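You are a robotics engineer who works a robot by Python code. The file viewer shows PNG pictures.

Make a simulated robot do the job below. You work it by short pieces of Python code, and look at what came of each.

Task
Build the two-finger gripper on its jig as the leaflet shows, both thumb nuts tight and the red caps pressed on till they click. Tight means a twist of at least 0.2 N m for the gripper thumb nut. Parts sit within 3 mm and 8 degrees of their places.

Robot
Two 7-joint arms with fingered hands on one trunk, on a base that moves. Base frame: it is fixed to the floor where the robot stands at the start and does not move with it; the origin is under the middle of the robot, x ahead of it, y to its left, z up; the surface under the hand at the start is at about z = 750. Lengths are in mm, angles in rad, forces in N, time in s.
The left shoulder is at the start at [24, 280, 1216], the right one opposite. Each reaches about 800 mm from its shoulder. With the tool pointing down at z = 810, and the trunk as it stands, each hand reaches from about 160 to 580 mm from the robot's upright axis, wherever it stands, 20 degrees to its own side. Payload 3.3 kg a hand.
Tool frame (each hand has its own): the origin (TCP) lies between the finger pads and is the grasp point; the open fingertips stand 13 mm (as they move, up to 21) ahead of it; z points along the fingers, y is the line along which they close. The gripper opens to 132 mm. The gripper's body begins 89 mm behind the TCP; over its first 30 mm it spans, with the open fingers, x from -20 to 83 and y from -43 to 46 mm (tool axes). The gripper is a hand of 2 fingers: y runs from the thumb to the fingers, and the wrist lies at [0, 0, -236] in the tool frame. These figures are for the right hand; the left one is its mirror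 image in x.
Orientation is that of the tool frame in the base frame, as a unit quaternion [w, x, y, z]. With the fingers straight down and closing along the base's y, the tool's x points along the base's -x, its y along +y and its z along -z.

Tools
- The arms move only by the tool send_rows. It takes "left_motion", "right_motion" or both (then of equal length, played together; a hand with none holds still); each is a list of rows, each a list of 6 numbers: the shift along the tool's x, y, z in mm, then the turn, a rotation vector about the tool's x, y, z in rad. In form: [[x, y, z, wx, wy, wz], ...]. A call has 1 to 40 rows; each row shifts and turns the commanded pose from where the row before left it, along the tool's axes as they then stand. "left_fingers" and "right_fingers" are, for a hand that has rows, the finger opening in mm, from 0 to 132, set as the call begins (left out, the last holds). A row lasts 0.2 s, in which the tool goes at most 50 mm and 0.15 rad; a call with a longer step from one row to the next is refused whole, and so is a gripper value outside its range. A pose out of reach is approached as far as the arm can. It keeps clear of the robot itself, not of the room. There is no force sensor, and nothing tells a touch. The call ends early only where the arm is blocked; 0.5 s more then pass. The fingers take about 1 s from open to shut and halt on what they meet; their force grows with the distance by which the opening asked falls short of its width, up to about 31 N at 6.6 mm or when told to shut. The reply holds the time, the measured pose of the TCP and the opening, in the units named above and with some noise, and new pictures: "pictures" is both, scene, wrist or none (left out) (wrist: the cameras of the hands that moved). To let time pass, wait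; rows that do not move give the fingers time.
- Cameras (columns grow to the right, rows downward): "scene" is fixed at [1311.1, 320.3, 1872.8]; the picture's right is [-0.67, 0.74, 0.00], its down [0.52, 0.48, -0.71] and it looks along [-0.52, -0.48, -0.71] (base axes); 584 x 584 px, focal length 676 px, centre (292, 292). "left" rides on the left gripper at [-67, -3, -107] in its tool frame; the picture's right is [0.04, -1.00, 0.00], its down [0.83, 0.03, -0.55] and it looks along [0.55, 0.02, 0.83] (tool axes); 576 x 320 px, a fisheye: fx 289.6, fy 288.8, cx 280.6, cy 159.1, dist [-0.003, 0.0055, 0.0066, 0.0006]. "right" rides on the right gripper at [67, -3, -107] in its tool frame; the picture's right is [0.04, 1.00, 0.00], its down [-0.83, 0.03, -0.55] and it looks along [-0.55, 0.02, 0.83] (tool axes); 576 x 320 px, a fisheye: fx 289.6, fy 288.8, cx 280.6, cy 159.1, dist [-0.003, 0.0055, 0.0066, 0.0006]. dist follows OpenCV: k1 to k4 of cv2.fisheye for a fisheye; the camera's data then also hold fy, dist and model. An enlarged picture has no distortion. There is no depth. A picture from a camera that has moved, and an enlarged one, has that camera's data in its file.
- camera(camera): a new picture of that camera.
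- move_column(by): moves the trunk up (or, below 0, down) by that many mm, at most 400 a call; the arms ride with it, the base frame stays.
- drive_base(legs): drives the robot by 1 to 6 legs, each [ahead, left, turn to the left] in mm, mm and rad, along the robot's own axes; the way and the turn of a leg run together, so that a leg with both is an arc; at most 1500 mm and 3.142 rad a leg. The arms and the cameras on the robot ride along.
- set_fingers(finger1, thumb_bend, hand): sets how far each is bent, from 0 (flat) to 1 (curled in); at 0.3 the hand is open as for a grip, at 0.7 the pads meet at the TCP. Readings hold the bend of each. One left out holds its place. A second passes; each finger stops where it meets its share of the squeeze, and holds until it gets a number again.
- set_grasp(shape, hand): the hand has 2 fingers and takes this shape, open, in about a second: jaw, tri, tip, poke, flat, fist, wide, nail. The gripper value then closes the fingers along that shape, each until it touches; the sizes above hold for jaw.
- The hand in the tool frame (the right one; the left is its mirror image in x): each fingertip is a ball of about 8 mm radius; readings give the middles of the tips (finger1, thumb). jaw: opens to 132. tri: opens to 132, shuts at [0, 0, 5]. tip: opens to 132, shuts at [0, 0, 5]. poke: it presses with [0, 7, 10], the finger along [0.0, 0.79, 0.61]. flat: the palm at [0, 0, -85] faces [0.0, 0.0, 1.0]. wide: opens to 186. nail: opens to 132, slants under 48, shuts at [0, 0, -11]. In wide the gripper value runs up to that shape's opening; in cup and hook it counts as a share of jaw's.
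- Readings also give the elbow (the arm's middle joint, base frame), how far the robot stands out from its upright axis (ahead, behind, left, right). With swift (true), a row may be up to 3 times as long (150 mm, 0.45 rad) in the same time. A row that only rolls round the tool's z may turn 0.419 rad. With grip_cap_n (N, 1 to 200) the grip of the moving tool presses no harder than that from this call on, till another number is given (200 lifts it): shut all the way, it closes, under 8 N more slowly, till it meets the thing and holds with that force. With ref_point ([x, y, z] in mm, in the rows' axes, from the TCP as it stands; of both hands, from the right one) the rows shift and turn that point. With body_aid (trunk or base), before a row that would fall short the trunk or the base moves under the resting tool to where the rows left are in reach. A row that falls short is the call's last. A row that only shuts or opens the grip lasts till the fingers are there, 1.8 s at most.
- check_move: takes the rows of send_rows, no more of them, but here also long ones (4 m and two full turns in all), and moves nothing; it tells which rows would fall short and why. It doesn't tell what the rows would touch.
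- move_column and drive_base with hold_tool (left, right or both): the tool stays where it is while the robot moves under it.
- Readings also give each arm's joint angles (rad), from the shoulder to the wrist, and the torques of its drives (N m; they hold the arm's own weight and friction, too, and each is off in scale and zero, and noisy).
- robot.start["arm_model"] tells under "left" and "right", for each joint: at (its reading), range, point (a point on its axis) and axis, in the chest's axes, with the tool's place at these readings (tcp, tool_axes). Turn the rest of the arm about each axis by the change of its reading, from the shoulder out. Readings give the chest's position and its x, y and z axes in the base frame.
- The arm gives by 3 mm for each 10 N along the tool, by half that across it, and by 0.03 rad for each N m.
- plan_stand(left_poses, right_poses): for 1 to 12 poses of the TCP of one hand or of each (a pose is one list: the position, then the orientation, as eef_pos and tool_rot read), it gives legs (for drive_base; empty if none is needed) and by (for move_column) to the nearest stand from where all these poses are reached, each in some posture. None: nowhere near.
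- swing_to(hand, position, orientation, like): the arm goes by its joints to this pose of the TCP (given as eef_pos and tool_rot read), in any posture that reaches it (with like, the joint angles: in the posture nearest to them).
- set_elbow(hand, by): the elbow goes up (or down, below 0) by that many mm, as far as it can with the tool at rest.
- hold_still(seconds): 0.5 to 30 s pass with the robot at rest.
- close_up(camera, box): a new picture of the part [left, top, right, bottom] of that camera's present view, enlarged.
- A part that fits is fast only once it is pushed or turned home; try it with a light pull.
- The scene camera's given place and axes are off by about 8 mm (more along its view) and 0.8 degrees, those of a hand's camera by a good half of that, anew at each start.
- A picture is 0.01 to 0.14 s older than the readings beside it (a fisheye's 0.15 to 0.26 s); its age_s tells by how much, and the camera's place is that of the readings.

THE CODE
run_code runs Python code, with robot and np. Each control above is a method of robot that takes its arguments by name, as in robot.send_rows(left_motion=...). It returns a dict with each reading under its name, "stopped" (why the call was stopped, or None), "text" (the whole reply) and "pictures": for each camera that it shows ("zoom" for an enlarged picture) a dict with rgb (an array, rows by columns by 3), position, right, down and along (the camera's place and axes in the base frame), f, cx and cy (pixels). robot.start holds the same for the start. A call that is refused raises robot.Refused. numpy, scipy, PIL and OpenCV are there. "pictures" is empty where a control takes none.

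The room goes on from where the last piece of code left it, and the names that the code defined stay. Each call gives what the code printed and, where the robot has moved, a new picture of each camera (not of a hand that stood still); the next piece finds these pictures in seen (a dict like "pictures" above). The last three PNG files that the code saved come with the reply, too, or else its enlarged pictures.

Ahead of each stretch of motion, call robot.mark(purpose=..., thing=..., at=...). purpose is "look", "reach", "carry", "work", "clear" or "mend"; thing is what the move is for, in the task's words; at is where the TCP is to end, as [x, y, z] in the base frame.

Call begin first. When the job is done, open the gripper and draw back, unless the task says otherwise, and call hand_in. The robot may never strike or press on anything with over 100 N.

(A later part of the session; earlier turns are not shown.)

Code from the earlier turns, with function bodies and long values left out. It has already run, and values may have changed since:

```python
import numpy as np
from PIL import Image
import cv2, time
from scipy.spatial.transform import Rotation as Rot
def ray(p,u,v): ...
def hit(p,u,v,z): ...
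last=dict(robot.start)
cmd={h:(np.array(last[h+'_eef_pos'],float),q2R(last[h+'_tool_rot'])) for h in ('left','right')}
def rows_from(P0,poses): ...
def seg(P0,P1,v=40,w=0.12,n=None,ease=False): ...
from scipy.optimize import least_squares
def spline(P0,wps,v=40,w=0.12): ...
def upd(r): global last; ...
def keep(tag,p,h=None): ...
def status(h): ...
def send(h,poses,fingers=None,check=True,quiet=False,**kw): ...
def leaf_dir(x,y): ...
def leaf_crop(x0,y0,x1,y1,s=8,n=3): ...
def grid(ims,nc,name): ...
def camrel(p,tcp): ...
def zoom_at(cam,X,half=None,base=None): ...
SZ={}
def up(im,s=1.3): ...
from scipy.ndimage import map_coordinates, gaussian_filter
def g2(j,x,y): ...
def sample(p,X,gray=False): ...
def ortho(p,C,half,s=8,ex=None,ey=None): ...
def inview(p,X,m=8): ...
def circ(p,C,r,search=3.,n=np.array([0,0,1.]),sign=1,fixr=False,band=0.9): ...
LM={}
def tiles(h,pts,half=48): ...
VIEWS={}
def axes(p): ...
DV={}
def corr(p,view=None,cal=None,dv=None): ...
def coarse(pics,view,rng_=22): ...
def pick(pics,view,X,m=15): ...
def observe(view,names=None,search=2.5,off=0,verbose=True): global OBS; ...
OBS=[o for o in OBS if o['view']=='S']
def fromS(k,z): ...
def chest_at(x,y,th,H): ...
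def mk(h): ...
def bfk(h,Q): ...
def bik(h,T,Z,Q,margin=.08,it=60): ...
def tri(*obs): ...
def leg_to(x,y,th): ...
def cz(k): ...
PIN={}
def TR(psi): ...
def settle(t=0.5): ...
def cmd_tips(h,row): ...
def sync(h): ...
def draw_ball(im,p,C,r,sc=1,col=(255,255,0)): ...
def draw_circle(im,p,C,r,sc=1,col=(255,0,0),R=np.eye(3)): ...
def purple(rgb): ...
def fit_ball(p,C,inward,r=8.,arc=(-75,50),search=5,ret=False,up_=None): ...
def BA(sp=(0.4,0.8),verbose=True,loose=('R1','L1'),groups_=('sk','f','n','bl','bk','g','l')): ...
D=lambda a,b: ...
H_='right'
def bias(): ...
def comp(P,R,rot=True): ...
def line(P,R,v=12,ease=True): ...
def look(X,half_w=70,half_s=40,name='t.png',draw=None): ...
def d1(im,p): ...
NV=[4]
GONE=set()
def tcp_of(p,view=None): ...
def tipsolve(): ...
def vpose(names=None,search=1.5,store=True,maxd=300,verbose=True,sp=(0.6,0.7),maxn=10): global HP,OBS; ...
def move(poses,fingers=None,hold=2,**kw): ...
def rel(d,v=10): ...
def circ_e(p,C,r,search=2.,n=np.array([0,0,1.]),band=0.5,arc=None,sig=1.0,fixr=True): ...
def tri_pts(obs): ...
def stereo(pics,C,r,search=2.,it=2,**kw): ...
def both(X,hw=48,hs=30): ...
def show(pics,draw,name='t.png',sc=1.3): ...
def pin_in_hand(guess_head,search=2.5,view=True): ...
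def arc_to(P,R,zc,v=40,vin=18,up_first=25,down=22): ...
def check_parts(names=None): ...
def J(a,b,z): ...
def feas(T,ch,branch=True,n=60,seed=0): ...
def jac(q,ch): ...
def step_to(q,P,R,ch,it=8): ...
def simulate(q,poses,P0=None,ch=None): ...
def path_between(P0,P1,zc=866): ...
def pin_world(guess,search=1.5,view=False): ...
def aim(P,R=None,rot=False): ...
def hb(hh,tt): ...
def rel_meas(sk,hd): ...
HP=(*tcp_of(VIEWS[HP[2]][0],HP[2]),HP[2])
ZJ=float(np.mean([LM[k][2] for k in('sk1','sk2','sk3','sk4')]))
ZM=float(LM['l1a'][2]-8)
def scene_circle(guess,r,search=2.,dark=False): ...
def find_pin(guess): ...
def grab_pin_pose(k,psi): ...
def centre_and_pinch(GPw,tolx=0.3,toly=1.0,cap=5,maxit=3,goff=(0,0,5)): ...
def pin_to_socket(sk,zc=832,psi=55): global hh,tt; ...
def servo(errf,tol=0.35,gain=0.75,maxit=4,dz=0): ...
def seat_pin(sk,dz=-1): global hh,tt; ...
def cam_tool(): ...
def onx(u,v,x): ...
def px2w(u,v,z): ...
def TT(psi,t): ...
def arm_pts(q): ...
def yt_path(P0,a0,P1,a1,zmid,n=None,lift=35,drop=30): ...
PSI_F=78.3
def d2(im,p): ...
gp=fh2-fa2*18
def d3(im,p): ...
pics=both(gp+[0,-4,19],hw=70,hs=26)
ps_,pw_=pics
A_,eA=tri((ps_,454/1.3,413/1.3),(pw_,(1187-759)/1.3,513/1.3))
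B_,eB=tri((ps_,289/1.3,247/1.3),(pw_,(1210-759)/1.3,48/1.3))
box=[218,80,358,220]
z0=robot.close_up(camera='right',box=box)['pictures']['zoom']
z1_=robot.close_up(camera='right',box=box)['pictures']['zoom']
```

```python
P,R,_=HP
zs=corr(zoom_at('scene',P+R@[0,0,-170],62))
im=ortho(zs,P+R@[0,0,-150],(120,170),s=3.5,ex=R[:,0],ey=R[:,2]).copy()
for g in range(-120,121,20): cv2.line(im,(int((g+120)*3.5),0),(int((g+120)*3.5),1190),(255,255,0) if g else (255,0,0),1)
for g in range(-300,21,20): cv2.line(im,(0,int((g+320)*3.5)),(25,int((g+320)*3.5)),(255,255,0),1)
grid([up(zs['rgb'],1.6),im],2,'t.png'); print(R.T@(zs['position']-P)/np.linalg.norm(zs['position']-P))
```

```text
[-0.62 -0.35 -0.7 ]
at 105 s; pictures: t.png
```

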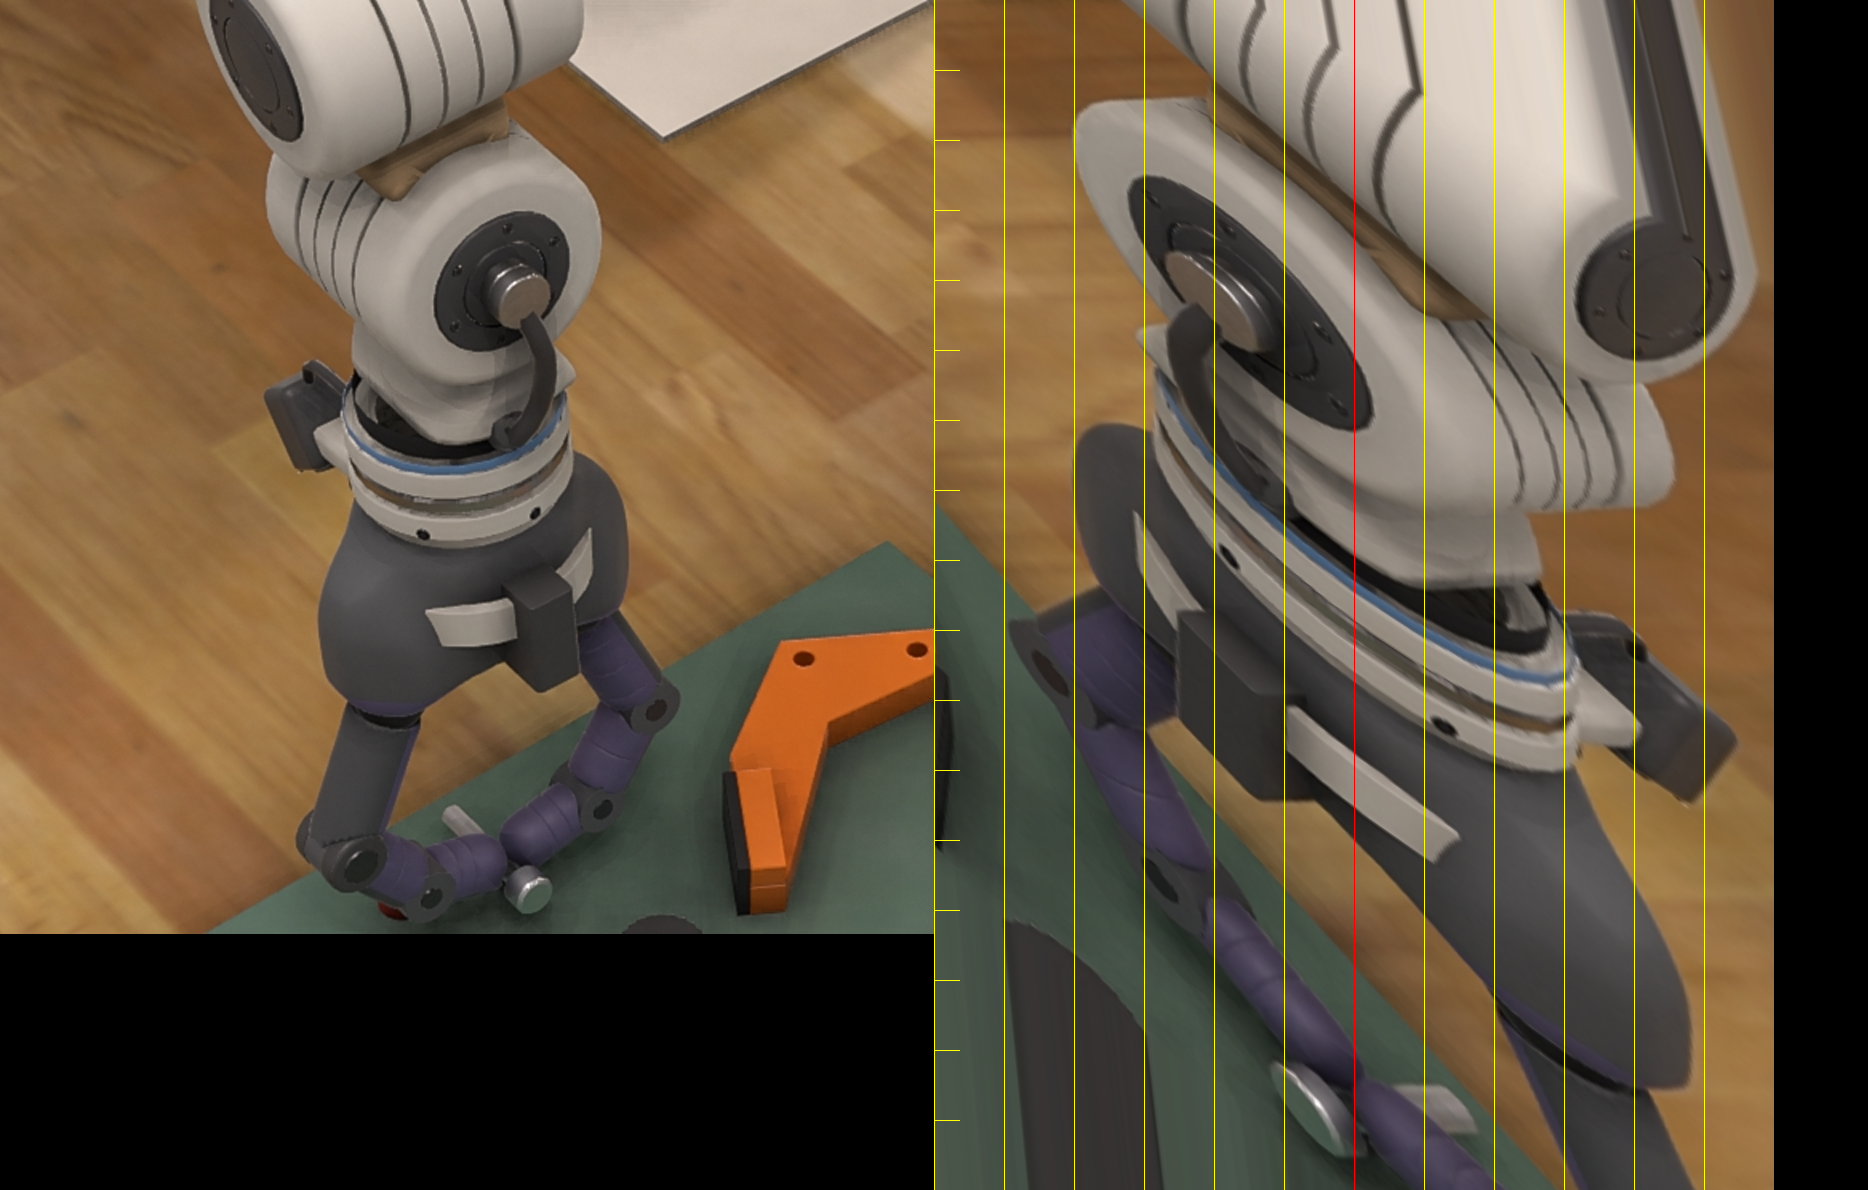

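```python
def hp(im,s=4): 
    g=np.log(im.astype(float).mean(-1)+10); return gaussian_filter(g,1.0)-gaussian_filter(g,s*2)
def plane_z(pA,pB,xy,z0,half=18):
    zs_=np.arange(z0-4,z0+4,.2); sc=[]
    for z in zs_:
        A=hp(ortho(pA,[*xy,z],half,s=3));B=hp(ortho(pB,[*xy,z],half,s=3)); sc.append(np.corrcoef(A.ravel(),B.ravel())[0,1])
    return round(zs_[int(np.argmax(sc))],2),round(max(sc),2)
for xy in([600,-445],[660,-455],[560,-440]):
    pA,pB=both(np.r_[xy,753.],hw=48,hs=40); print(xy,plane_z(pA,pB,xy,752.5,12))
ZT=752.9
Ah=np.array([-16.7,-1.0,-4.9])
q=np.array(last['right_joint angles'])
for F0,ps_ in(([755,-525],168),([750,-520],160),([760,-515],170),([770,-520],175)):
    R1=TT(ps_,-79); F=np.r_[F0,ZT+4.0]-R1@Ah
    pth=yt_path(cmd[H_][0],(PSI_F,5),F,(ps_,-79),815,lift=27,drop=25,n=26)
    o,w,mm=simulate(q,pth); A=np.array([arm_pts(q_) for q_ in o])
    print(F0,ps_,F,len(pth),o[-1],round(w,1),round(mm,2),A[-1,3:6].round().tolist(),'maxstep',abs(np.diff(o,axis=0)).max().round(2))
    print(robot.check_move(right_motion=rows_from(cmd[H_],pth))['text'])
print(o[::3])
```

```text
[600, -445] (np.float64(751.5), np.float64(0.09))
[660, -455] (np.float64(748.5), np.float64(0.22))
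[560, -440] (np.float64(749.3), np.float64(-0.11))
[755, -525] 168 [ 762.61 -527.64  772.36] 32 [ 0.39  0.68 -2.35  0.86 -1.23 -0.97 -0.1 ] 0.0 0.1 [[491.0, -390.0, 1028.0], [510.0, -415.0, 831.0], [536.0, -479.0, 817.0]] maxstep 0.13
every row is in reach
right fingertips at the last pose, as now bent (base frame): [[751.0, -533.0, 773.0], [754.0, -517.0, 774.0]]
[750, -520] 160 [ 757.17 -523.67  772.36] 32 [ 0.46  0.67 -2.35  0.84 -1.27 -0.81 -0.12] 0.0 0.08 [[490.0, -372.0, 1031.0], [512.0, -381.0, 833.0], [539.0, -444.0, 817.0]] maxstep 0.12
every row is in reach
right fingertips at the last pose, as now bent (base frame): [[745.0, -527.0, 774.0], [750.0, -512.0, 774.0]]
[760, -515] 170 [ 767.7  -517.37  772.36] 32 [ 0.39  0.69 -2.35  0.85 -1.21 -1.   -0.13] 0.0 0.11 [[493.0, -389.0, 1030.0], [514.0, -413.0, 832.0], [539.0, -477.0, 817.0]] maxstep 0.13
every row is in reach
right fingertips at the last pose, as now bent (base frame): [[756.0, -523.0, 774.0], [758.0, -507.0, 774.0]]
[770, -520] 175 [ 777.88 -521.69  772.36] 32 [ 0.34  0.73 -2.33  0.85 -1.1  -1.11 -0.21] 0.0 0.2 [[499.0, -405.0, 1032.0], [524.0, -437.0, 836.0], [547.0, -501.0, 817.0]] maxstep 0.14
every row is in reach
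right fingertips at the last pose, as now bent (base frame): [[767.0, -528.0, 774.0], [768.0, -512.0, 774.0]]
[[ 1.25  1.74 -2.18  1.74 -0.54 -0.08 -0.03]
 [ 1.26  1.77 -2.07  1.75 -0.73 -0.06 -0.1 ]
 [ 1.25  1.67 -1.99  1.63 -0.95 -0.05 -0.28]
 [ 1.24  1.58 -1.97  1.56 -1.11 -0.12 -0.42]
 [ 1.22  1.49 -2.    1.55 -1.2  -0.26 -0.51]
 [ 1.18  1.42 -2.05  1.57 -1.24 -0.44 -0.53]
 [ 1.1   1.34 -2.13  1.6  -1.24 -0.64 -0.5 ]
 [ 0.97  1.22 -2.22  1.57 -1.23 -0.86 -0.41]
 [ 0.77  1.06 -2.3   1.44 -1.25 -1.04 -0.25]
 [ 0.49  0.88 -2.31  1.15 -1.27 -1.17 -0.1 ]
 [ 0.36  0.75 -2.32  0.91 -1.15 -1.14 -0.17]]
at 105 s; pictures: scene, 888_zoom.png, 889_zoom.png, 891_zoom.png
```

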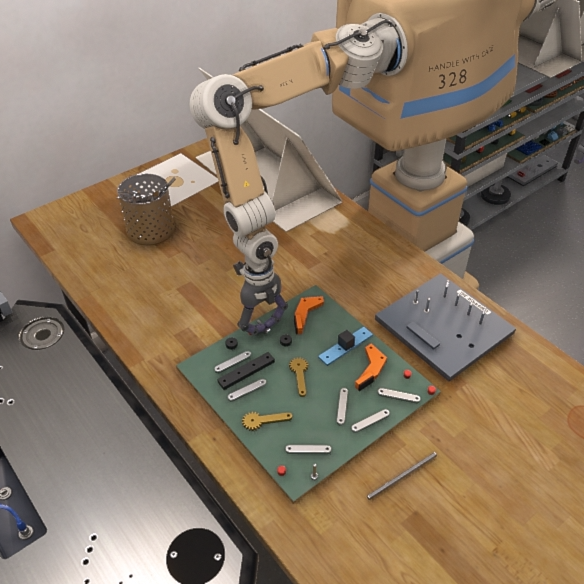

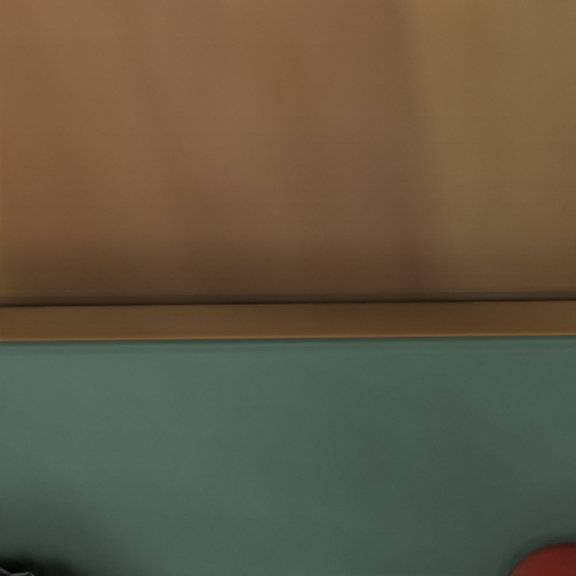

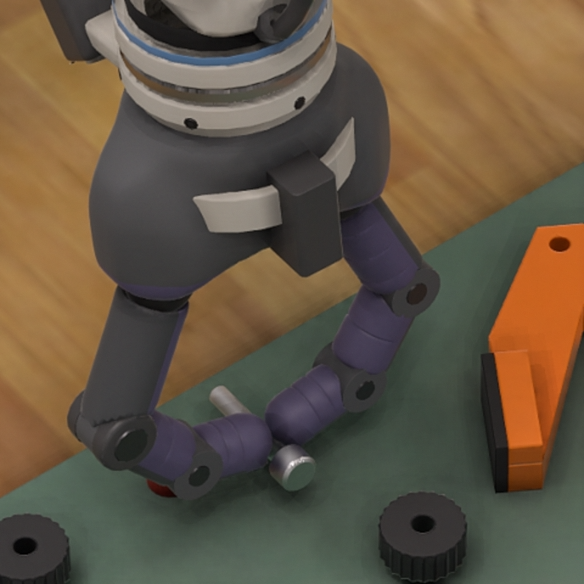

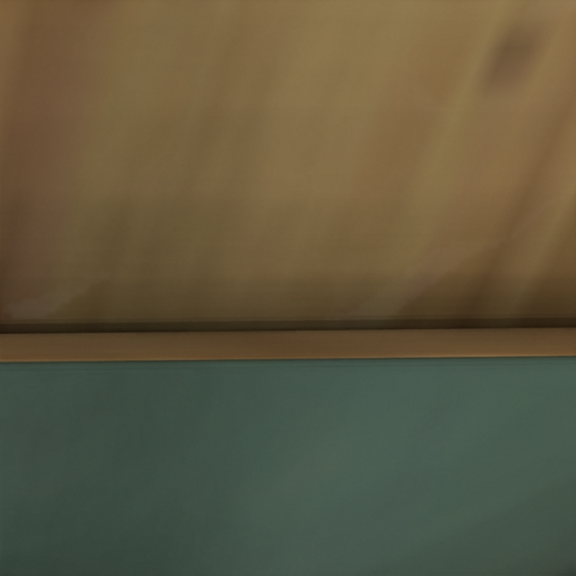

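```python
for (j,t_,b_,z) in[(2,(1062,1440),(1062,1462),ZM),(0,(358,1445),(349,1485),ZJ),(1,(516,125),(512,163),ZJ)]:
    p,u,v=g2(j,*t_); p=corr(p); X=hit(p,u,v,z); p2,u2,v2=g2(j,*b_); d=ray(p,u2,v2); o=p['position']; s_=(X[:2]-o[:2])@d[:2]/(d[:2]@d[:2]); print(o+s_*d)
for xy in([585,-432],[570,-430],[610,-436],[660,-445]):
    pB=corr(dict(zoom_at('right',np.r_[xy,753.],48),hand='right'),HP[2]); print(xy,plane_z(corr(SZ['m4']),pB,xy,752.5,11))
Image.fromarray(SZ['m4']['rgb']).save('t.png')
```

```text
[885.76 -60.79 752.59]
[473.66  -5.47 754.22]
[ 440.52 -222.1   755.2 ]
[585, -432] (np.float64(751.1), np.float64(0.77))
[570, -430] (np.float64(749.1), np.float64(0.64))
[610, -436] (np.float64(750.3), np.float64(0.52))
[660, -445] (np.float64(749.5), np.float64(0.67))
at 105 s; pictures: t.png
```

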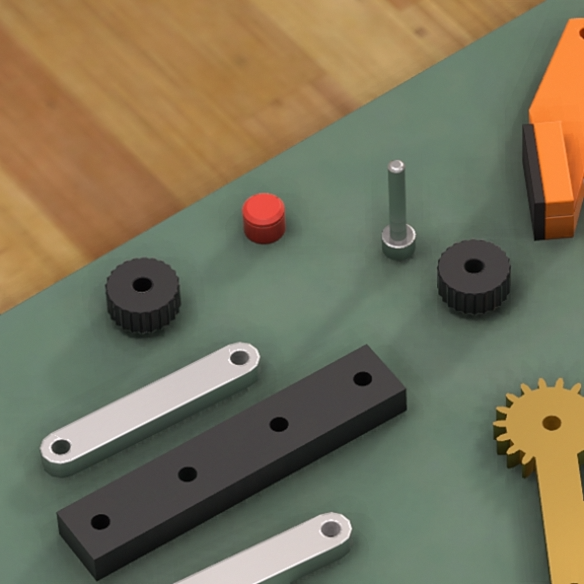

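```python
def lpose():
    NV[0]+=1; v='L%d'%NV[0]; names=[k for k in LM if k not in GONE and LM[k][0]<720]
    VIEWS[v]=tiles('left',[LM[k] for k in names]); observe(v,names,search=3,verbose=False); os_=[o for o in OBS if o['view']==v]
    X=np.array([LM[o['lm']] for o in os_]).reshape(-1,3); Dd=np.array([o['dir'] for o in os_]).reshape(-1,3)
    def f(d):
        c=corr(VIEWS[v][0],v,None,{v:d}); e=(X-c['position'])@axes(c); L=np.linalg.norm(e,axis=1)[:,None]
        return np.r_[((e-Dd*L)/0.08).ravel(),d[:3]/1.,d[3:]/.6]
    o=least_squares(f,np.zeros(6),loss='soft_l1'); DV[v]=o.x; print(v,len(os_),o.x); return v
vl=lpose()
for xy in([380,-270],[300,-260],[400,-330],[250,-330]):
    pA=corr(zoom_at('scene',np.r_[xy,753.],40)); pB=corr(dict(zoom_at('left',np.r_[xy,753.],48),hand='left'),vl); print(xy,plane_z(pA,pB,xy,753,28))
grid([ortho(pA,[*xy,754.9],50,5),ortho(pB,[*xy,754.9],50,5)],2,'t.png')
```

```text
L38 7 [-0.74  1.72  0.27  0.01 -0.16 -1.08]
[380, -270] (np.float64(756.8), np.float64(0.04))
[300, -260] (np.float64(750.8), np.float64(0.41))
[400, -330] (np.float64(756.8), np.float64(0.05))
[250, -330] (np.float64(750.8), np.float64(0.97))
at 105 s; pictures: t.png
```

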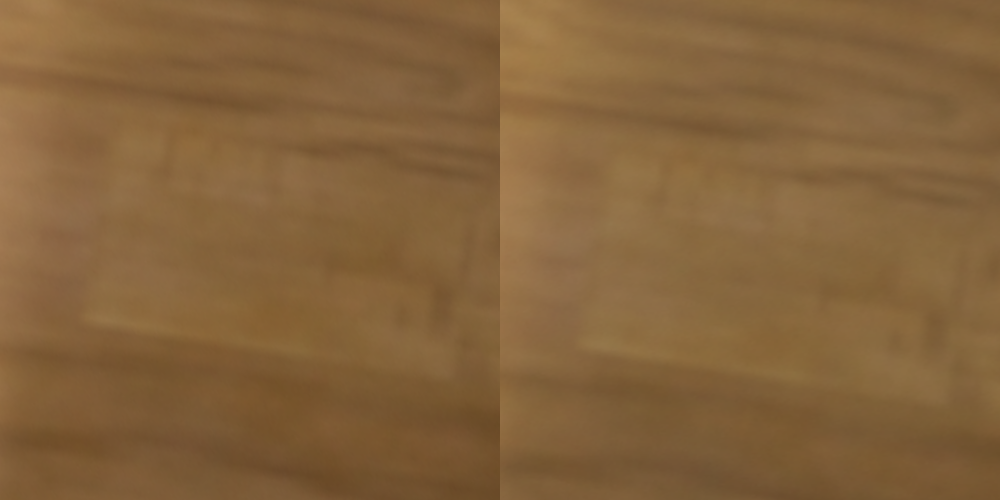

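```python
ZT=750.8; PS_U=173; R1=TT(PS_U,-79); F=np.r_[765,-520,ZT+4.0]-R1@Ah; print(F)
robot.mark(purpose='mend',thing='fallen pin',at=[float(x) for x in F])
pth=yt_path(cmd[H_][0],(PSI_F,5),F+[0,0,15],(PS_U,-79),815,lift=24,drop=12,n=26)
move(pth,hold=5); print(last['right_fingertips'])
base=dict(robot.camera(camera='right')['pictures']['right'],hand='right'); print(tcp_of(base)[0]-cmd[H_][0],np.degrees(Rot.from_matrix(tcp_of(base)[1]@cmd[H_][1].T).as_rotvec()))
zs=corr(zoom_at('scene',F+[0,0,15],26)); zs2=corr(zoom_at('scene',F+R1@[0,0,-130],70))
z1_=robot.close_up(camera='right',box=box)['pictures']['zoom']
grid([up(zs['rgb']),up(z1_['rgb']),up(zs2['rgb']),up(z0['rgb'])],2,'t.png')
```

```text
[ 772.82 -521.97  770.26]
t 112.1 open 1.1 q [ 0.33  0.84 -2.11  0.97 -1.14 -1.27 -0.29] read-cmd [ 0.78  1.47 -1.96]
[[0.3, 7.1, -12.5], [-0.4, -9.2, -11.5]]
[ 1.3   0.86 -0.07] [-0.   -0.11 -0.15]
at 112 s; pictures: scene, right, t.png
```

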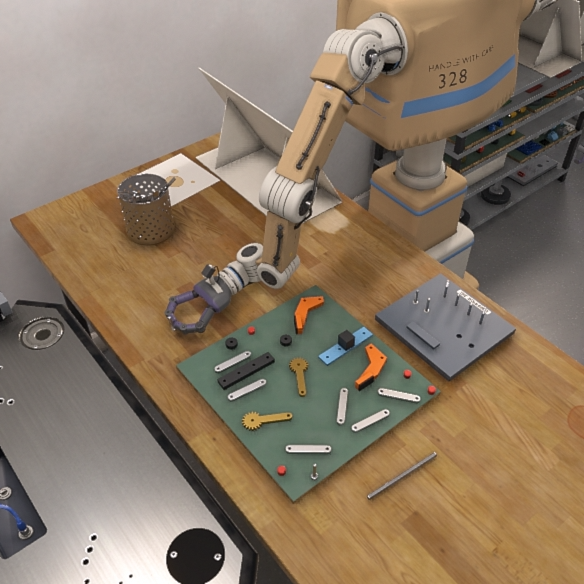

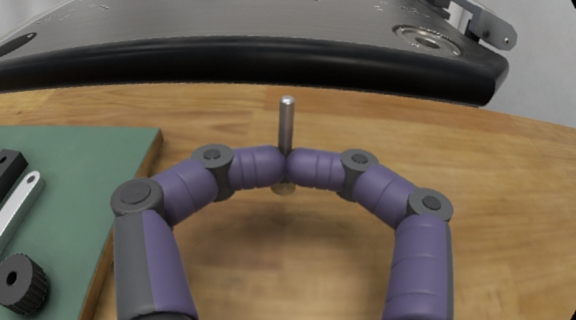

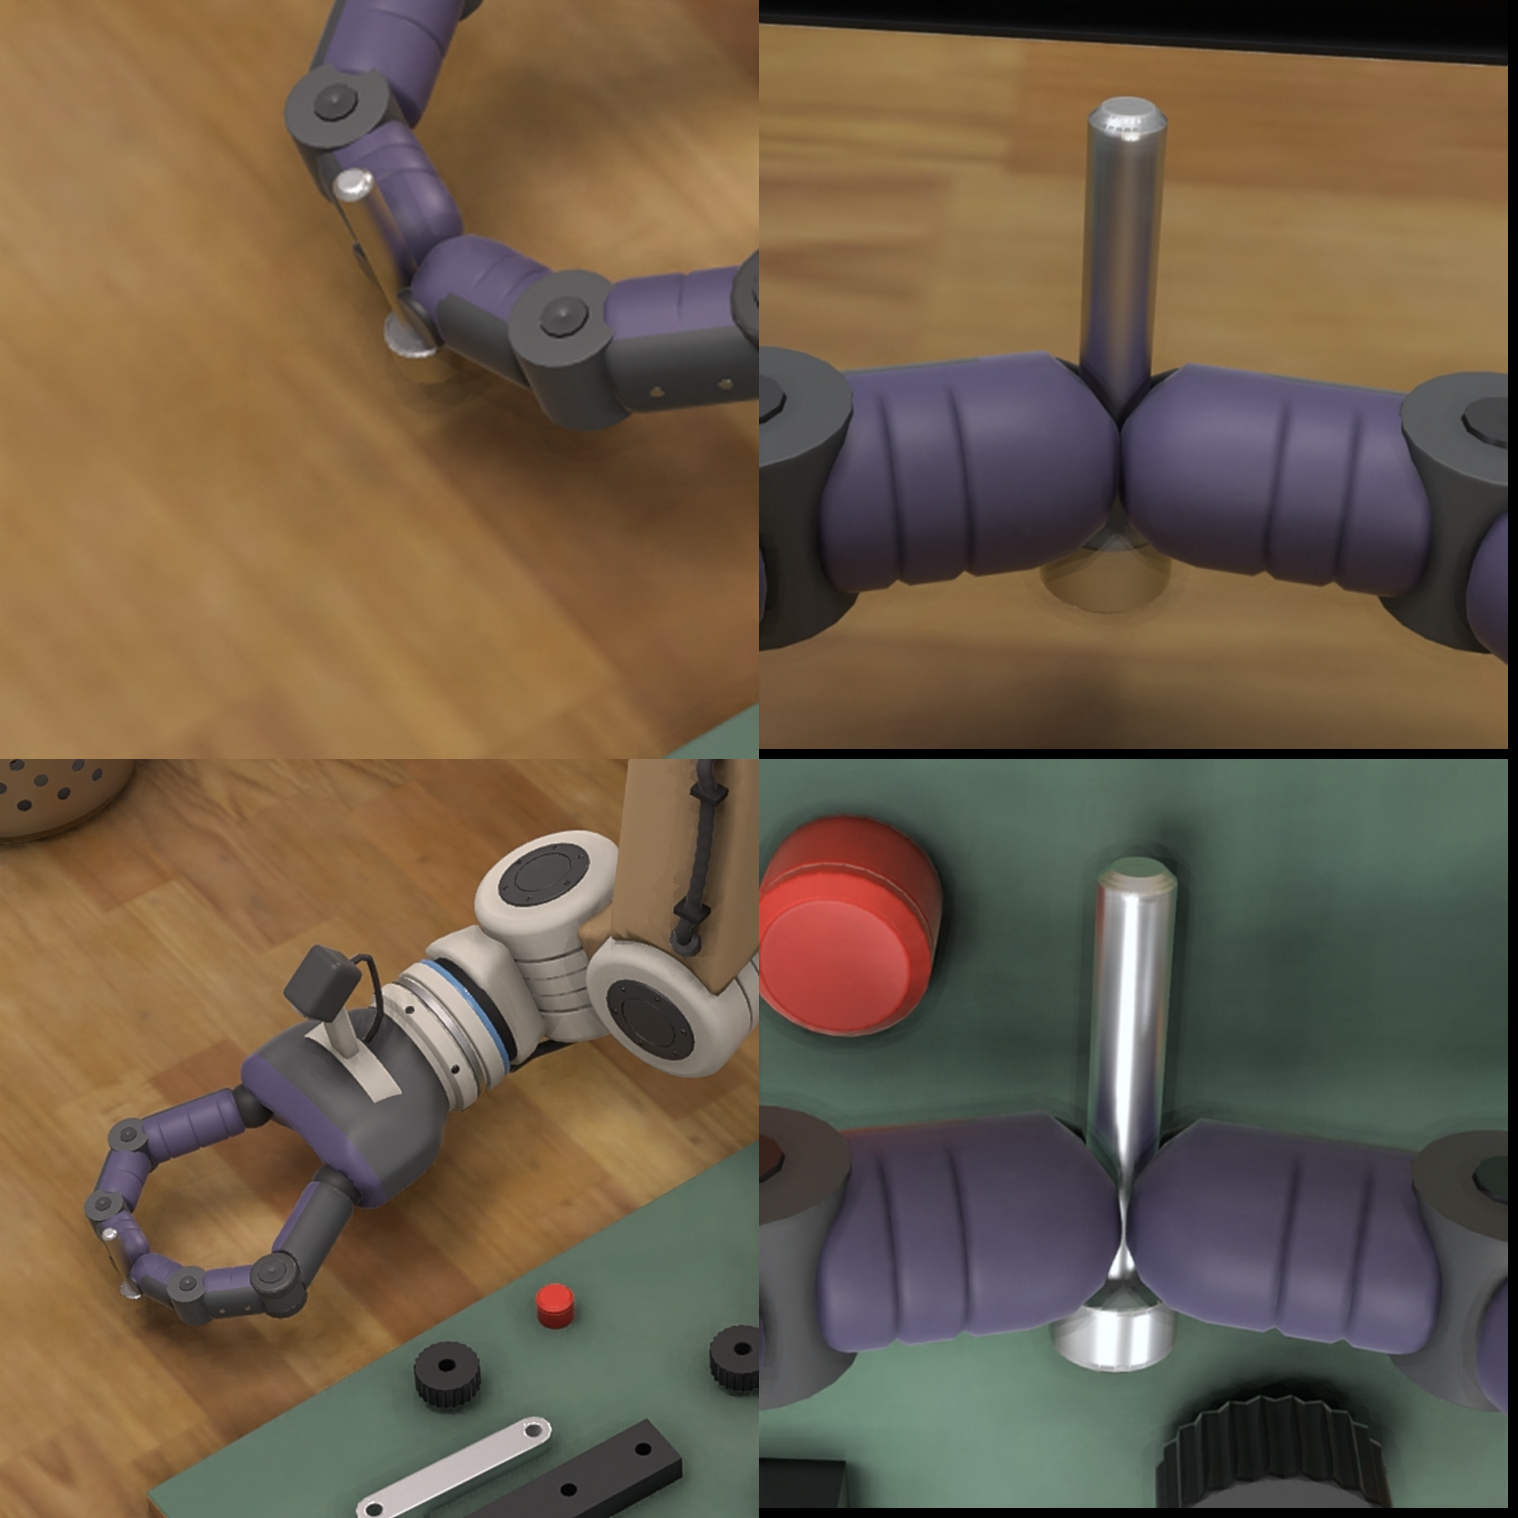

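```python
bc=corr(base); print('edge',hit(bc,200,84,ZT),hit(bc,290,86,ZT),hit(bc,450,101,ZT), hit(corr(VIEWS['S'][0]),100,345,ZT),hit(corr(VIEWS['S'][0]),200,490,ZT))
q=np.array(last['right_joint angles'])
for dx in(0,-20,-35,-50):
    pth=seg(cmd[H_],(F+[dx,0,0],R1),v=8); o,w,mm=simulate(q,pth); print(dx,o[-1],round(w,1),round(mm,2),arm_pts(o[-1])[3:6].round().tolist(),robot.check_move(right_motion=rows_from(cmd[H_],pth))['text'][:60])
```

```text
edge [ 901.5  -462.38  750.8 ] [ 891.05 -539.14  750.8 ] [ 871.11 -690.66  750.8 ] [ 894.86 -615.72  750.8 ] [ 978.63 -203.38  750.8 ]
0 [ 0.31  0.79 -2.14  0.87 -1.04 -1.21 -0.37] 0.0 0.38 [[508.0, -412.0, 1042.0], [530.0, -430.0, 844.0], [543.0, -494.0, 815.0]] every row is in reach
right fingertips at the last pose, as 
-20 [ 0.29  0.77 -2.06  0.91 -1.16 -1.27 -0.29] 0.0 0.3 [[503.0, -414.0, 1038.0], [514.0, -427.0, 838.0], [523.0, -494.0, 815.0]] every row is in reach
right fingertips at the last pose, as 
-35 [ 0.26  0.76 -1.99  0.92 -1.26 -1.32 -0.23] 0.0 0.21 [[499.0, -417.0, 1034.0], [502.0, -425.0, 834.0], [508.0, -494.0, 815.0]] every row is in reach
right fingertips at the last pose, as 
-50 [ 0.23  0.73 -1.92  0.92 -1.36 -1.37 -0.15] 0.0 0.1 [[492.0, -420.0, 1028.0], [489.0, -424.0, 828.0], [493.0, -494.0, 815.0]] every row is in reach
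right fingertips at the last pose, as
at 112 s; pictures: scene
```

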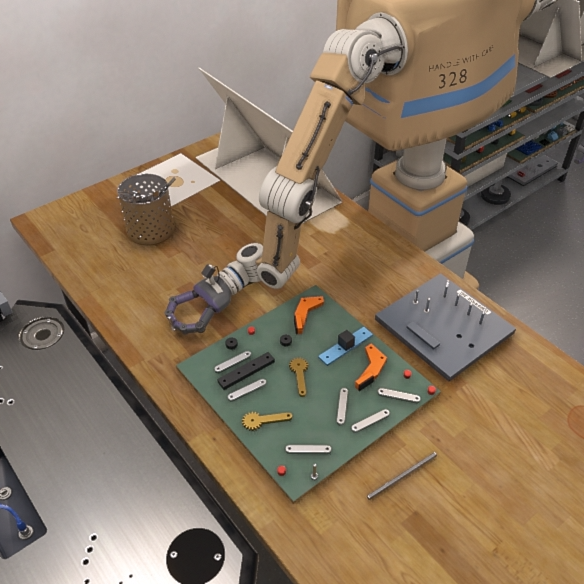

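```python
F=F+[-20,0,-0.5]
move(spline(cmd[H_],[(F+[0,0,7],R1),(F,R1)],v=6),hold=4)
zs=corr(zoom_at('scene',F,26)); z0=robot.close_up(camera='right',box=box)['pictures']['zoom']
move([cmd[H_]],fingers=26,hold=7)
zs2=corr(zoom_at('scene',F,26)); z1_=robot.close_up(camera='right',box=box)['pictures']['zoom']
grid([up(zs['rgb']),up(z0['rgb']),up(zs2['rgb']),up(z1_['rgb'])],2,'t.png')
```

```text
t 114.8 open 0.2 q [ 0.27  0.77 -2.05  0.9  -1.16 -1.28 -0.28] read-cmd [ 1.48 -1.03 -2.16]
t 117.5 open 23.9 q [ 0.27  0.77 -2.05  0.9  -1.16 -1.28 -0.28] read-cmd [ 1.88 -1.13 -2.06]
at 118 s; pictures: scene, right, t.png
```

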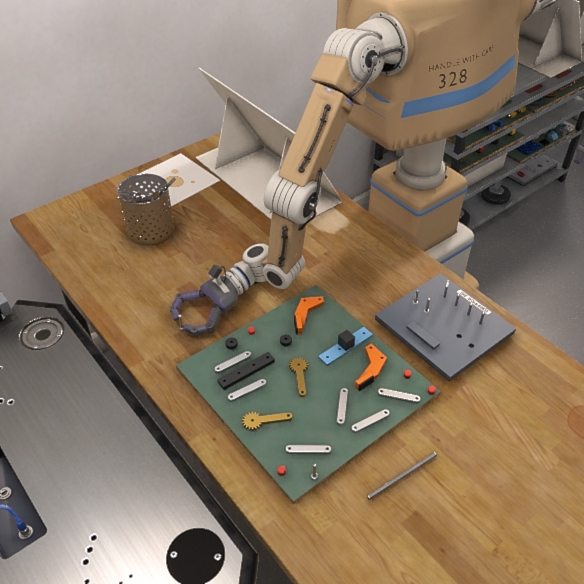

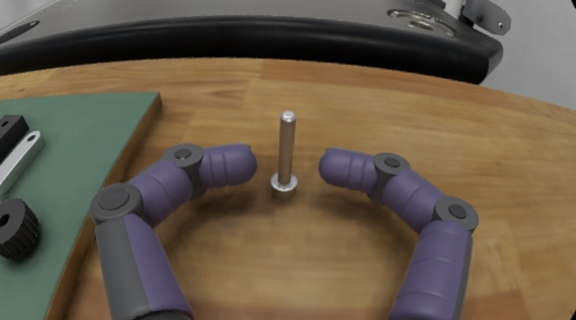

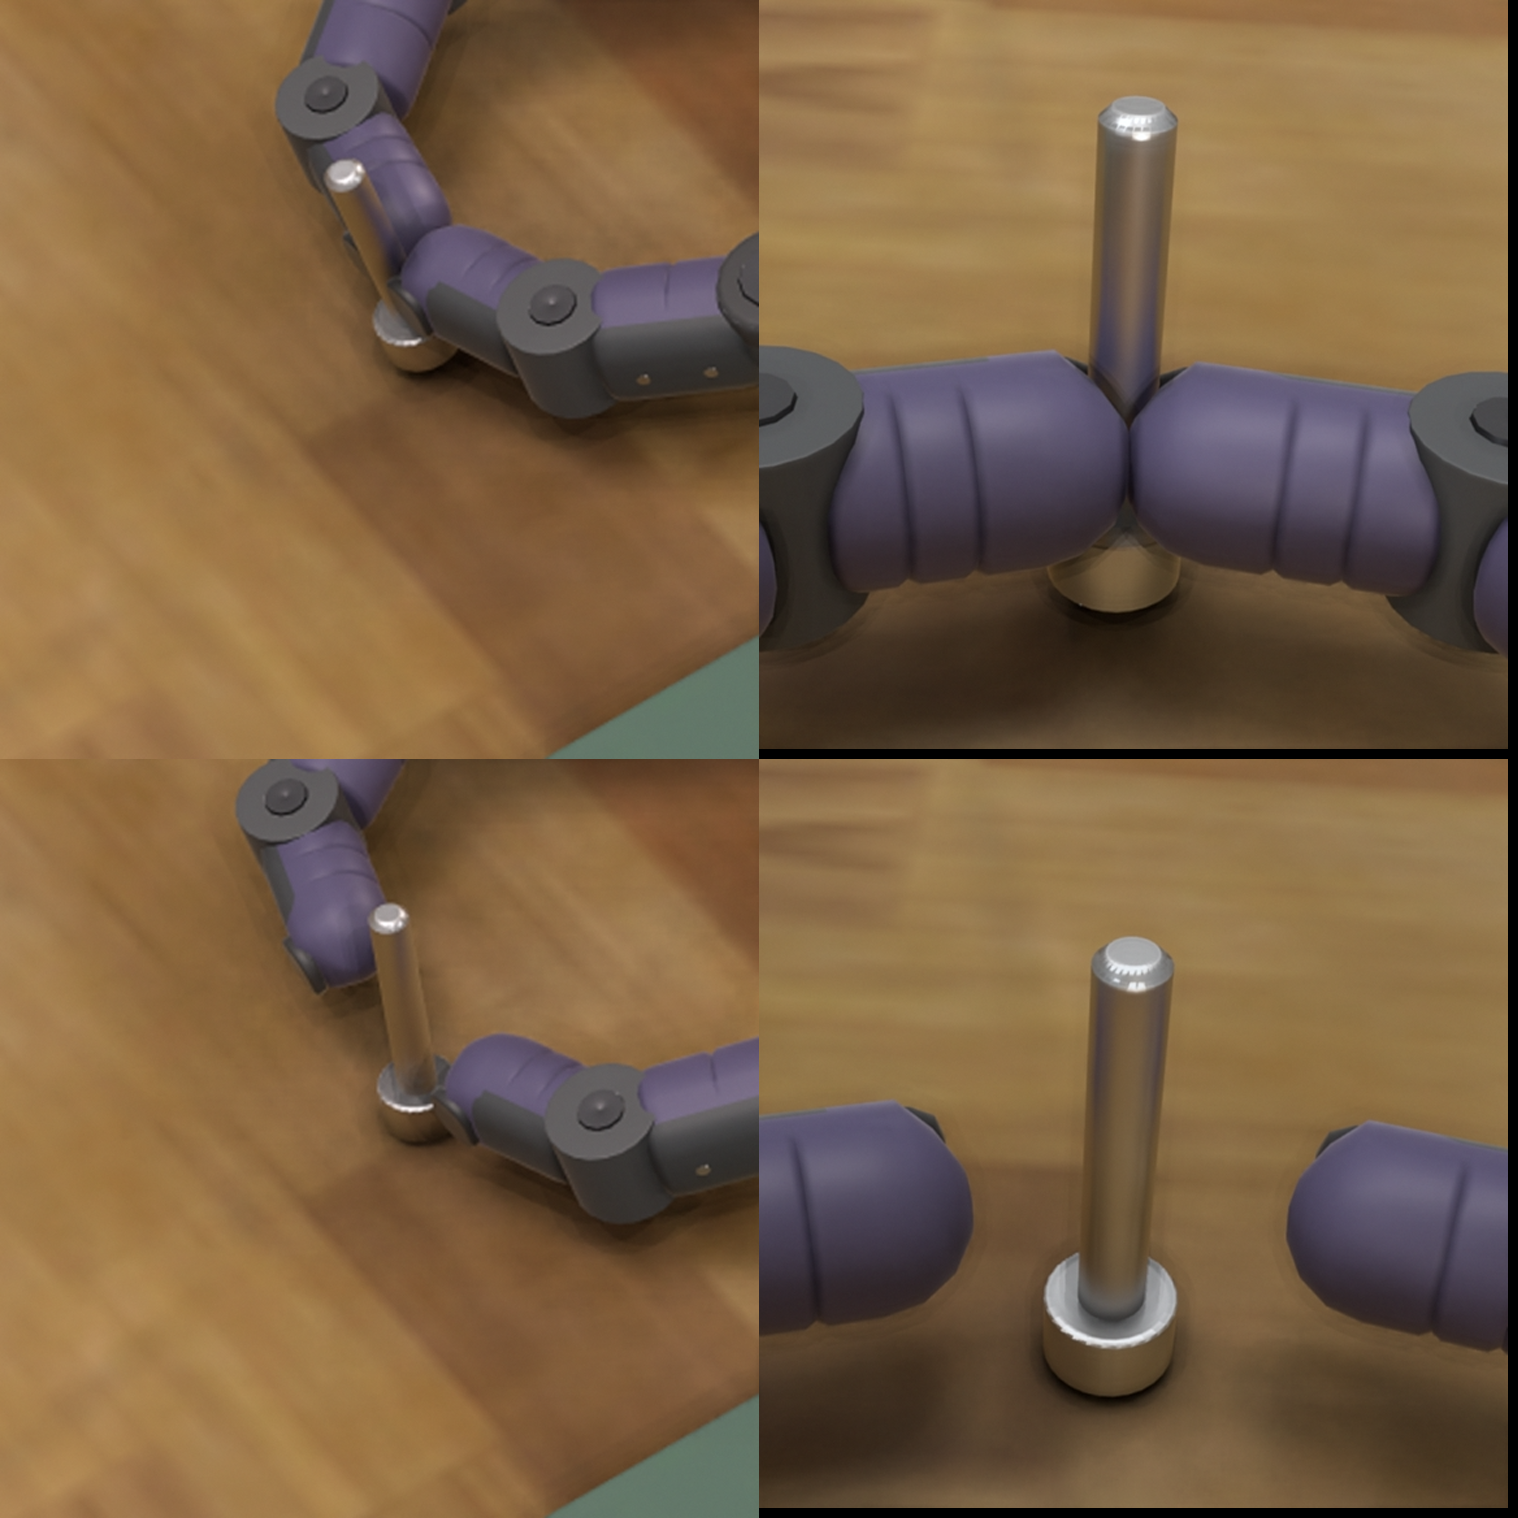

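```python
g0=hit(zs2,413/1.3,(1087-759)/1.3,ZT+7.55)
h_,f1=scene_circle(g0,5.9,2); t_,f2=scene_circle(h_+[0,0,36.4],2.95,2); print(g0,h_,f1,t_,f2); PIN['pinA']=t_-[0,0,36.4]
q=np.array(last['right_joint angles'])
Pg=np.r_[PIN['pinA'][:2],ZT+36]
for psi in(85,100):
    back=yt_path(cmd[H_][0],(PS_U,-79),Pg+[0,0,48],(psi,0),842,lift=54,drop=0)
    o,w,mm=simulate(q,back+seg(back[-1],(Pg,TR(psi)),v=12)); print(psi,len(back),o[-1],round(w,1),round(mm,2),robot.check_move(right_motion=rows_from(cmd[H_],back+seg(back[-1],(Pg,TR(psi)),v=12)))['text'][:80])
    o3,w3,mm3=simulate(o[-1],path_between((Pg,TR(psi)),(LM['sk3']+[0,0,40],TR(55)),845),(Pg,TR(psi))); print(o3[-1],w3,mm3)
```

```text
[ 747.32 -519.06  758.35] [ 746.25 -519.42  758.35] 0.5416666666666666 [ 746.29 -519.43  794.75] 0.6944444444444444
85 23 [ 0.62  1.64 -2.15  1.14 -0.03  0.49 -0.14] 0.0 0.0 every row is in reach
right fingertips at the last pose, as now bent (base frame
[ 1.18  0.55 -1.48  1.34 -1.38 -0.3   1.19] 5.228596914653124e-09 1.21710445923906e-05
100 22 [ 0.69  1.65 -2.21  1.14 -0.05  0.49 -0.42] 0.0 0.0 every row is in reach
right fingertips at the last pose, as now bent (base frame
[ 1.18  0.55 -1.48  1.34 -1.38 -0.3   1.19] 5.452827162204147e-09 1.340123551885064e-05
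at 118 s; pictures: scene, 944_zoom.png, 945_zoom.png
```

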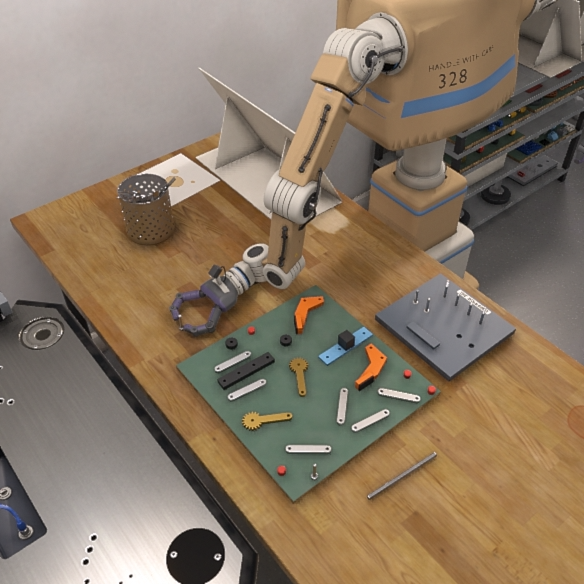

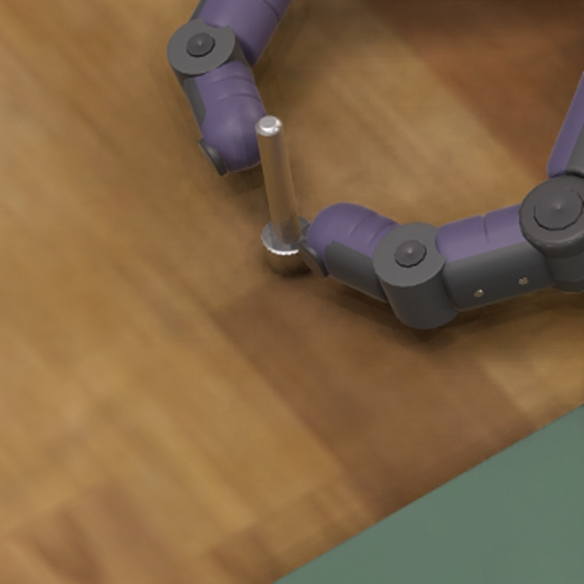

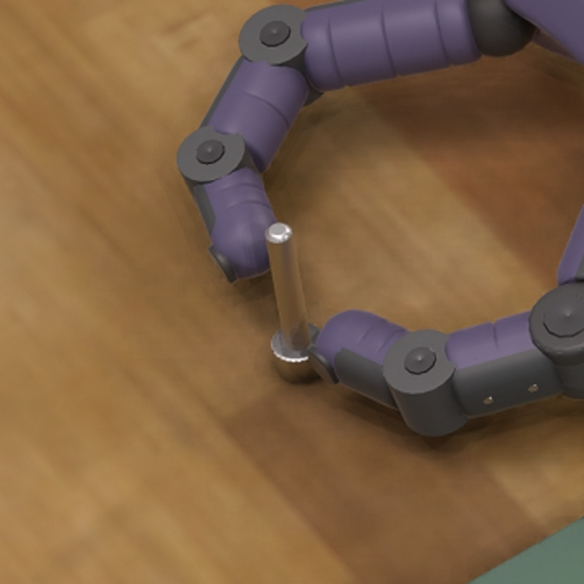

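```python
robot.mark(purpose='reach',thing='pin',at=[float(x) for x in Pg])
back=yt_path(cmd[H_][0],(PS_U,-79),Pg+[0,0,42],(90,0),835,lift=45,drop=0)
move(back,hold=0)
r=upd(robot.set_grasp(shape='jaw',hand='right'))
move([cmd[H_]]+seg(cmd[H_],(Pg,TR(90)),v=9),fingers=20,hold=6); vpose(search=2.5)
hd,tp=pin_world(PIN['pinA'],view=True); print(HP[1].T@(hd-HP[0]),HP[1].T@(tp-HP[0]))
```

```text
t 122.4 open 23.9 q [ 0.64  1.81 -1.99  1.28 -0.25  0.47 -0.39] read-cmd [ 1.61 -1.07 -1.1 ]
t 127.6 open 19.6 q [ 0.66  1.65 -2.2   1.15 -0.02  0.48 -0.23] read-cmd [ 1.61 -1.87 -1.2 ]
R39 3 marks rms 0.05 DV [ 0.88  1.26 -1.27 -0.03 -0.34  0.12] | P [ 747.81 -520.15  785.88] P-cmd [ 1.52 -0.72 -0.92] rot [-0.14  0.2  -0.  ]
head [ 746.11 -519.51  758.19] 0.01 [0.6, 0.89] tip [ 746.21 -519.63  794.53] 0.0 [0.53, 0.71] axis [ 0.09 -0.12 36.33]
[-0.71  1.6  27.69] [-0.5   1.64 -8.65]
at 128 s; pictures: scene, right, t.png
```

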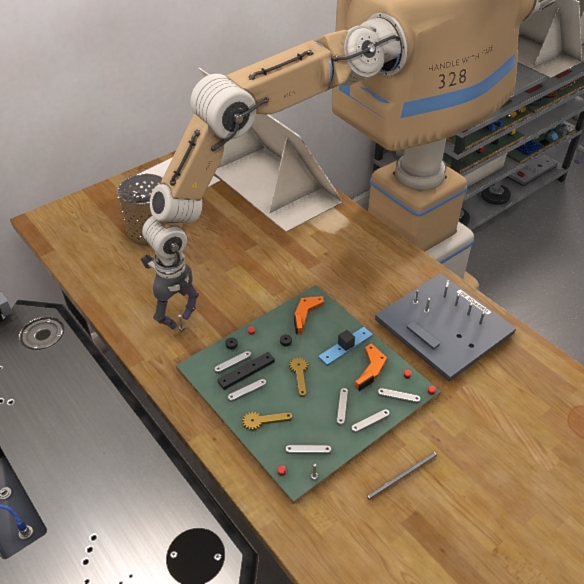

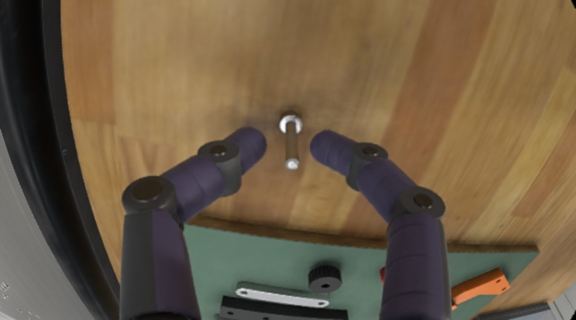

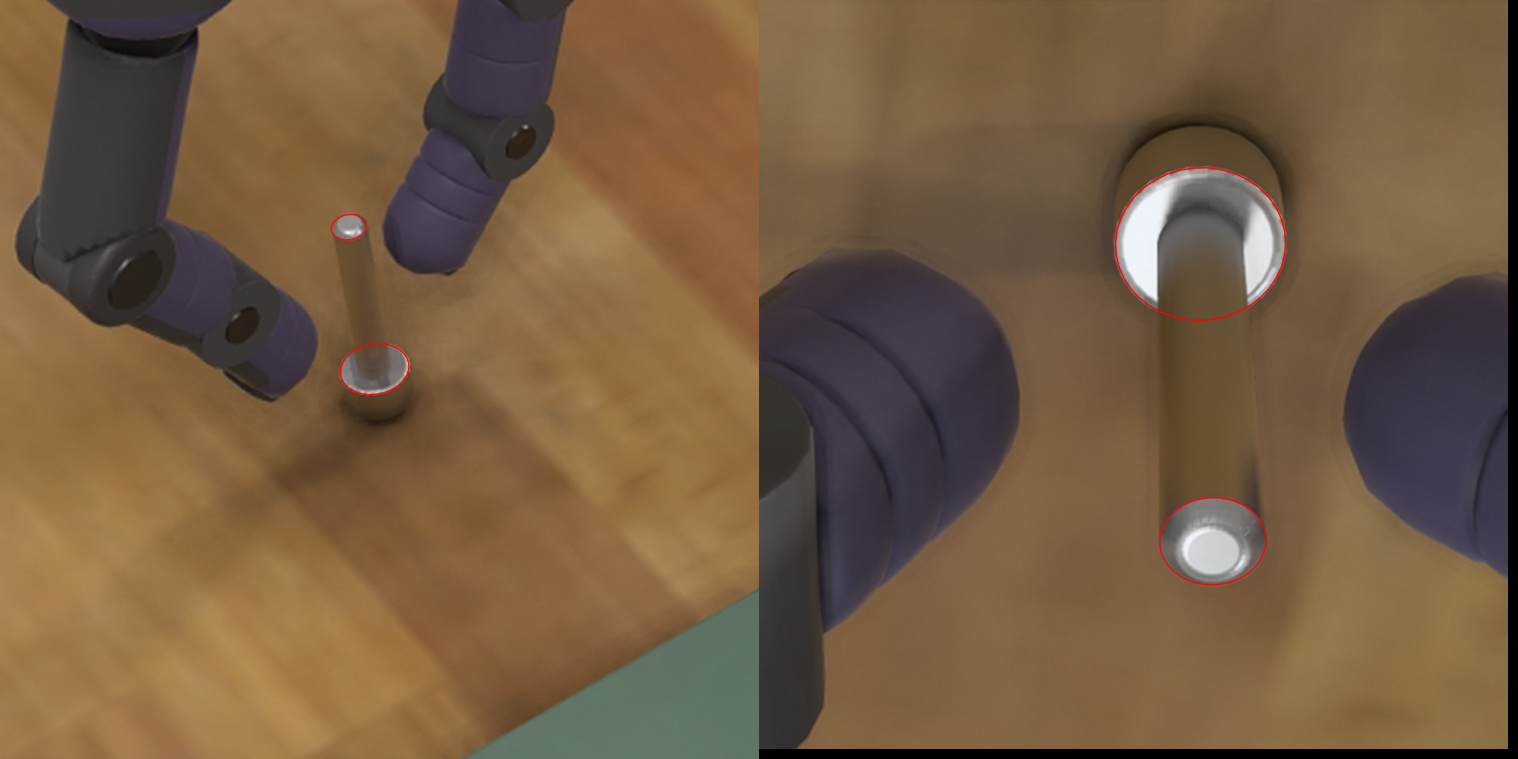

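```python
def centre_and_pinch(head,tolx=0.3,toly=1.1,cap=5,maxit=4,gz=23.5):
    for i in range(maxit+1):
        hd,tp=pin_world(head); GPw=hd+(tp-hd)*gz/36.4
        e=HP[1].T@(GPw-HP[0])-np.array([0,0.4,5.]); print('off',e)
        if abs(e[0])<=tolx and abs(e[1])<=toly and abs(e[2])<2.5: break
        if i==maxit: raise RuntimeError('not centred')
        if abs(e[2])<1.5: e[2]=0
        move(rel(HP[1]@e*0.65),hold=5); vpose(search=2.5)
    move([cmd[H_]],fingers=0,hold=9,grip_cap_n=cap); vpose(search=2.5); print(last['right_fingertips'],last['right_opening'])
    return pin_in_hand(hd,search=2.)
hh,tt=centre_and_pinch(hd)
```

```text
head [ 746.13 -519.52  758.19] 0.01 [0.61, 0.93] tip [ 746.2  -519.61  794.5 ] 0.0 [0.56, 0.71] axis [ 0.07 -0.09 36.3 ]
off [-0.58  1.22 -0.75]
t 128.9 open 19.6 q [ 0.66  1.65 -2.2   1.15 -0.02  0.48 -0.23] read-cmd [ 2.4  -2.25 -1.2 ]
R40 3 marks rms 0.053 DV [ 0.93  1.24 -1.3  -0.04 -0.41  0.11] | P [ 747.89 -520.18  785.94] P-cmd [ 2.39 -1.13 -0.86] rot [-0.14  0.19 -0.01]
head [ 746.11 -519.51  758.19] 0.01 [0.54, 0.88] tip [ 746.2  -519.62  794.51] 0.01 [0.54, 0.72] axis [ 0.09 -0.11 36.32]
off [-0.61  1.3  -0.69]
t 130.2 open 19.6 q [ 0.66  1.66 -2.2   1.16 -0.03  0.48 -0.23] read-cmd [ 1.85 -1.65 -1.6 ]
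R41 3 marks rms 0.029 DV [ 1.16  1.56 -0.55  0.09  0.02  0.  ] | P [ 746.29 -519.46  786.02] P-cmd [ 1.64 -0.81 -0.79] rot [-0.2   0.06 -0.03]
head [ 746.11 -519.42  758.28] 0.11 [0.64, 0.94] tip [ 746.09 -519.44  794.59] 0.06 [0.54, 0.71] axis [-0.02 -0.03 36.31]
off [-0.04 -0.22 -0.71]
t 133.2 open 1.4 q [ 0.66  1.66 -2.2   1.16 -0.03  0.48 -0.23] read-cmd [ 1.85 -1.65 -1.6 ]
R42 3 marks rms 0.027 DV [ 1.16  1.54 -0.57  0.08  0.03 -0.02] | P [ 746.29 -519.48  786.  ] P-cmd [ 1.63 -0.83 -0.81] rot [-0.2   0.06 -0.03]
[[0.4, 10.2, 5.7], [0.2, -8.2, 4.6]] 1.4
head [ 746.36 -519.43  758.63] 0.02 [0.67, 0.74] tip [ 744.99 -519.47  794.98] 0.07 [0.68, 0.67] axis [-1.37 -0.04 36.34] | in hand [-0.14 -0.11 27.36] [ 0.02  1.3  -8.98]
at 133 s; pictures: scene, right, t.png
```

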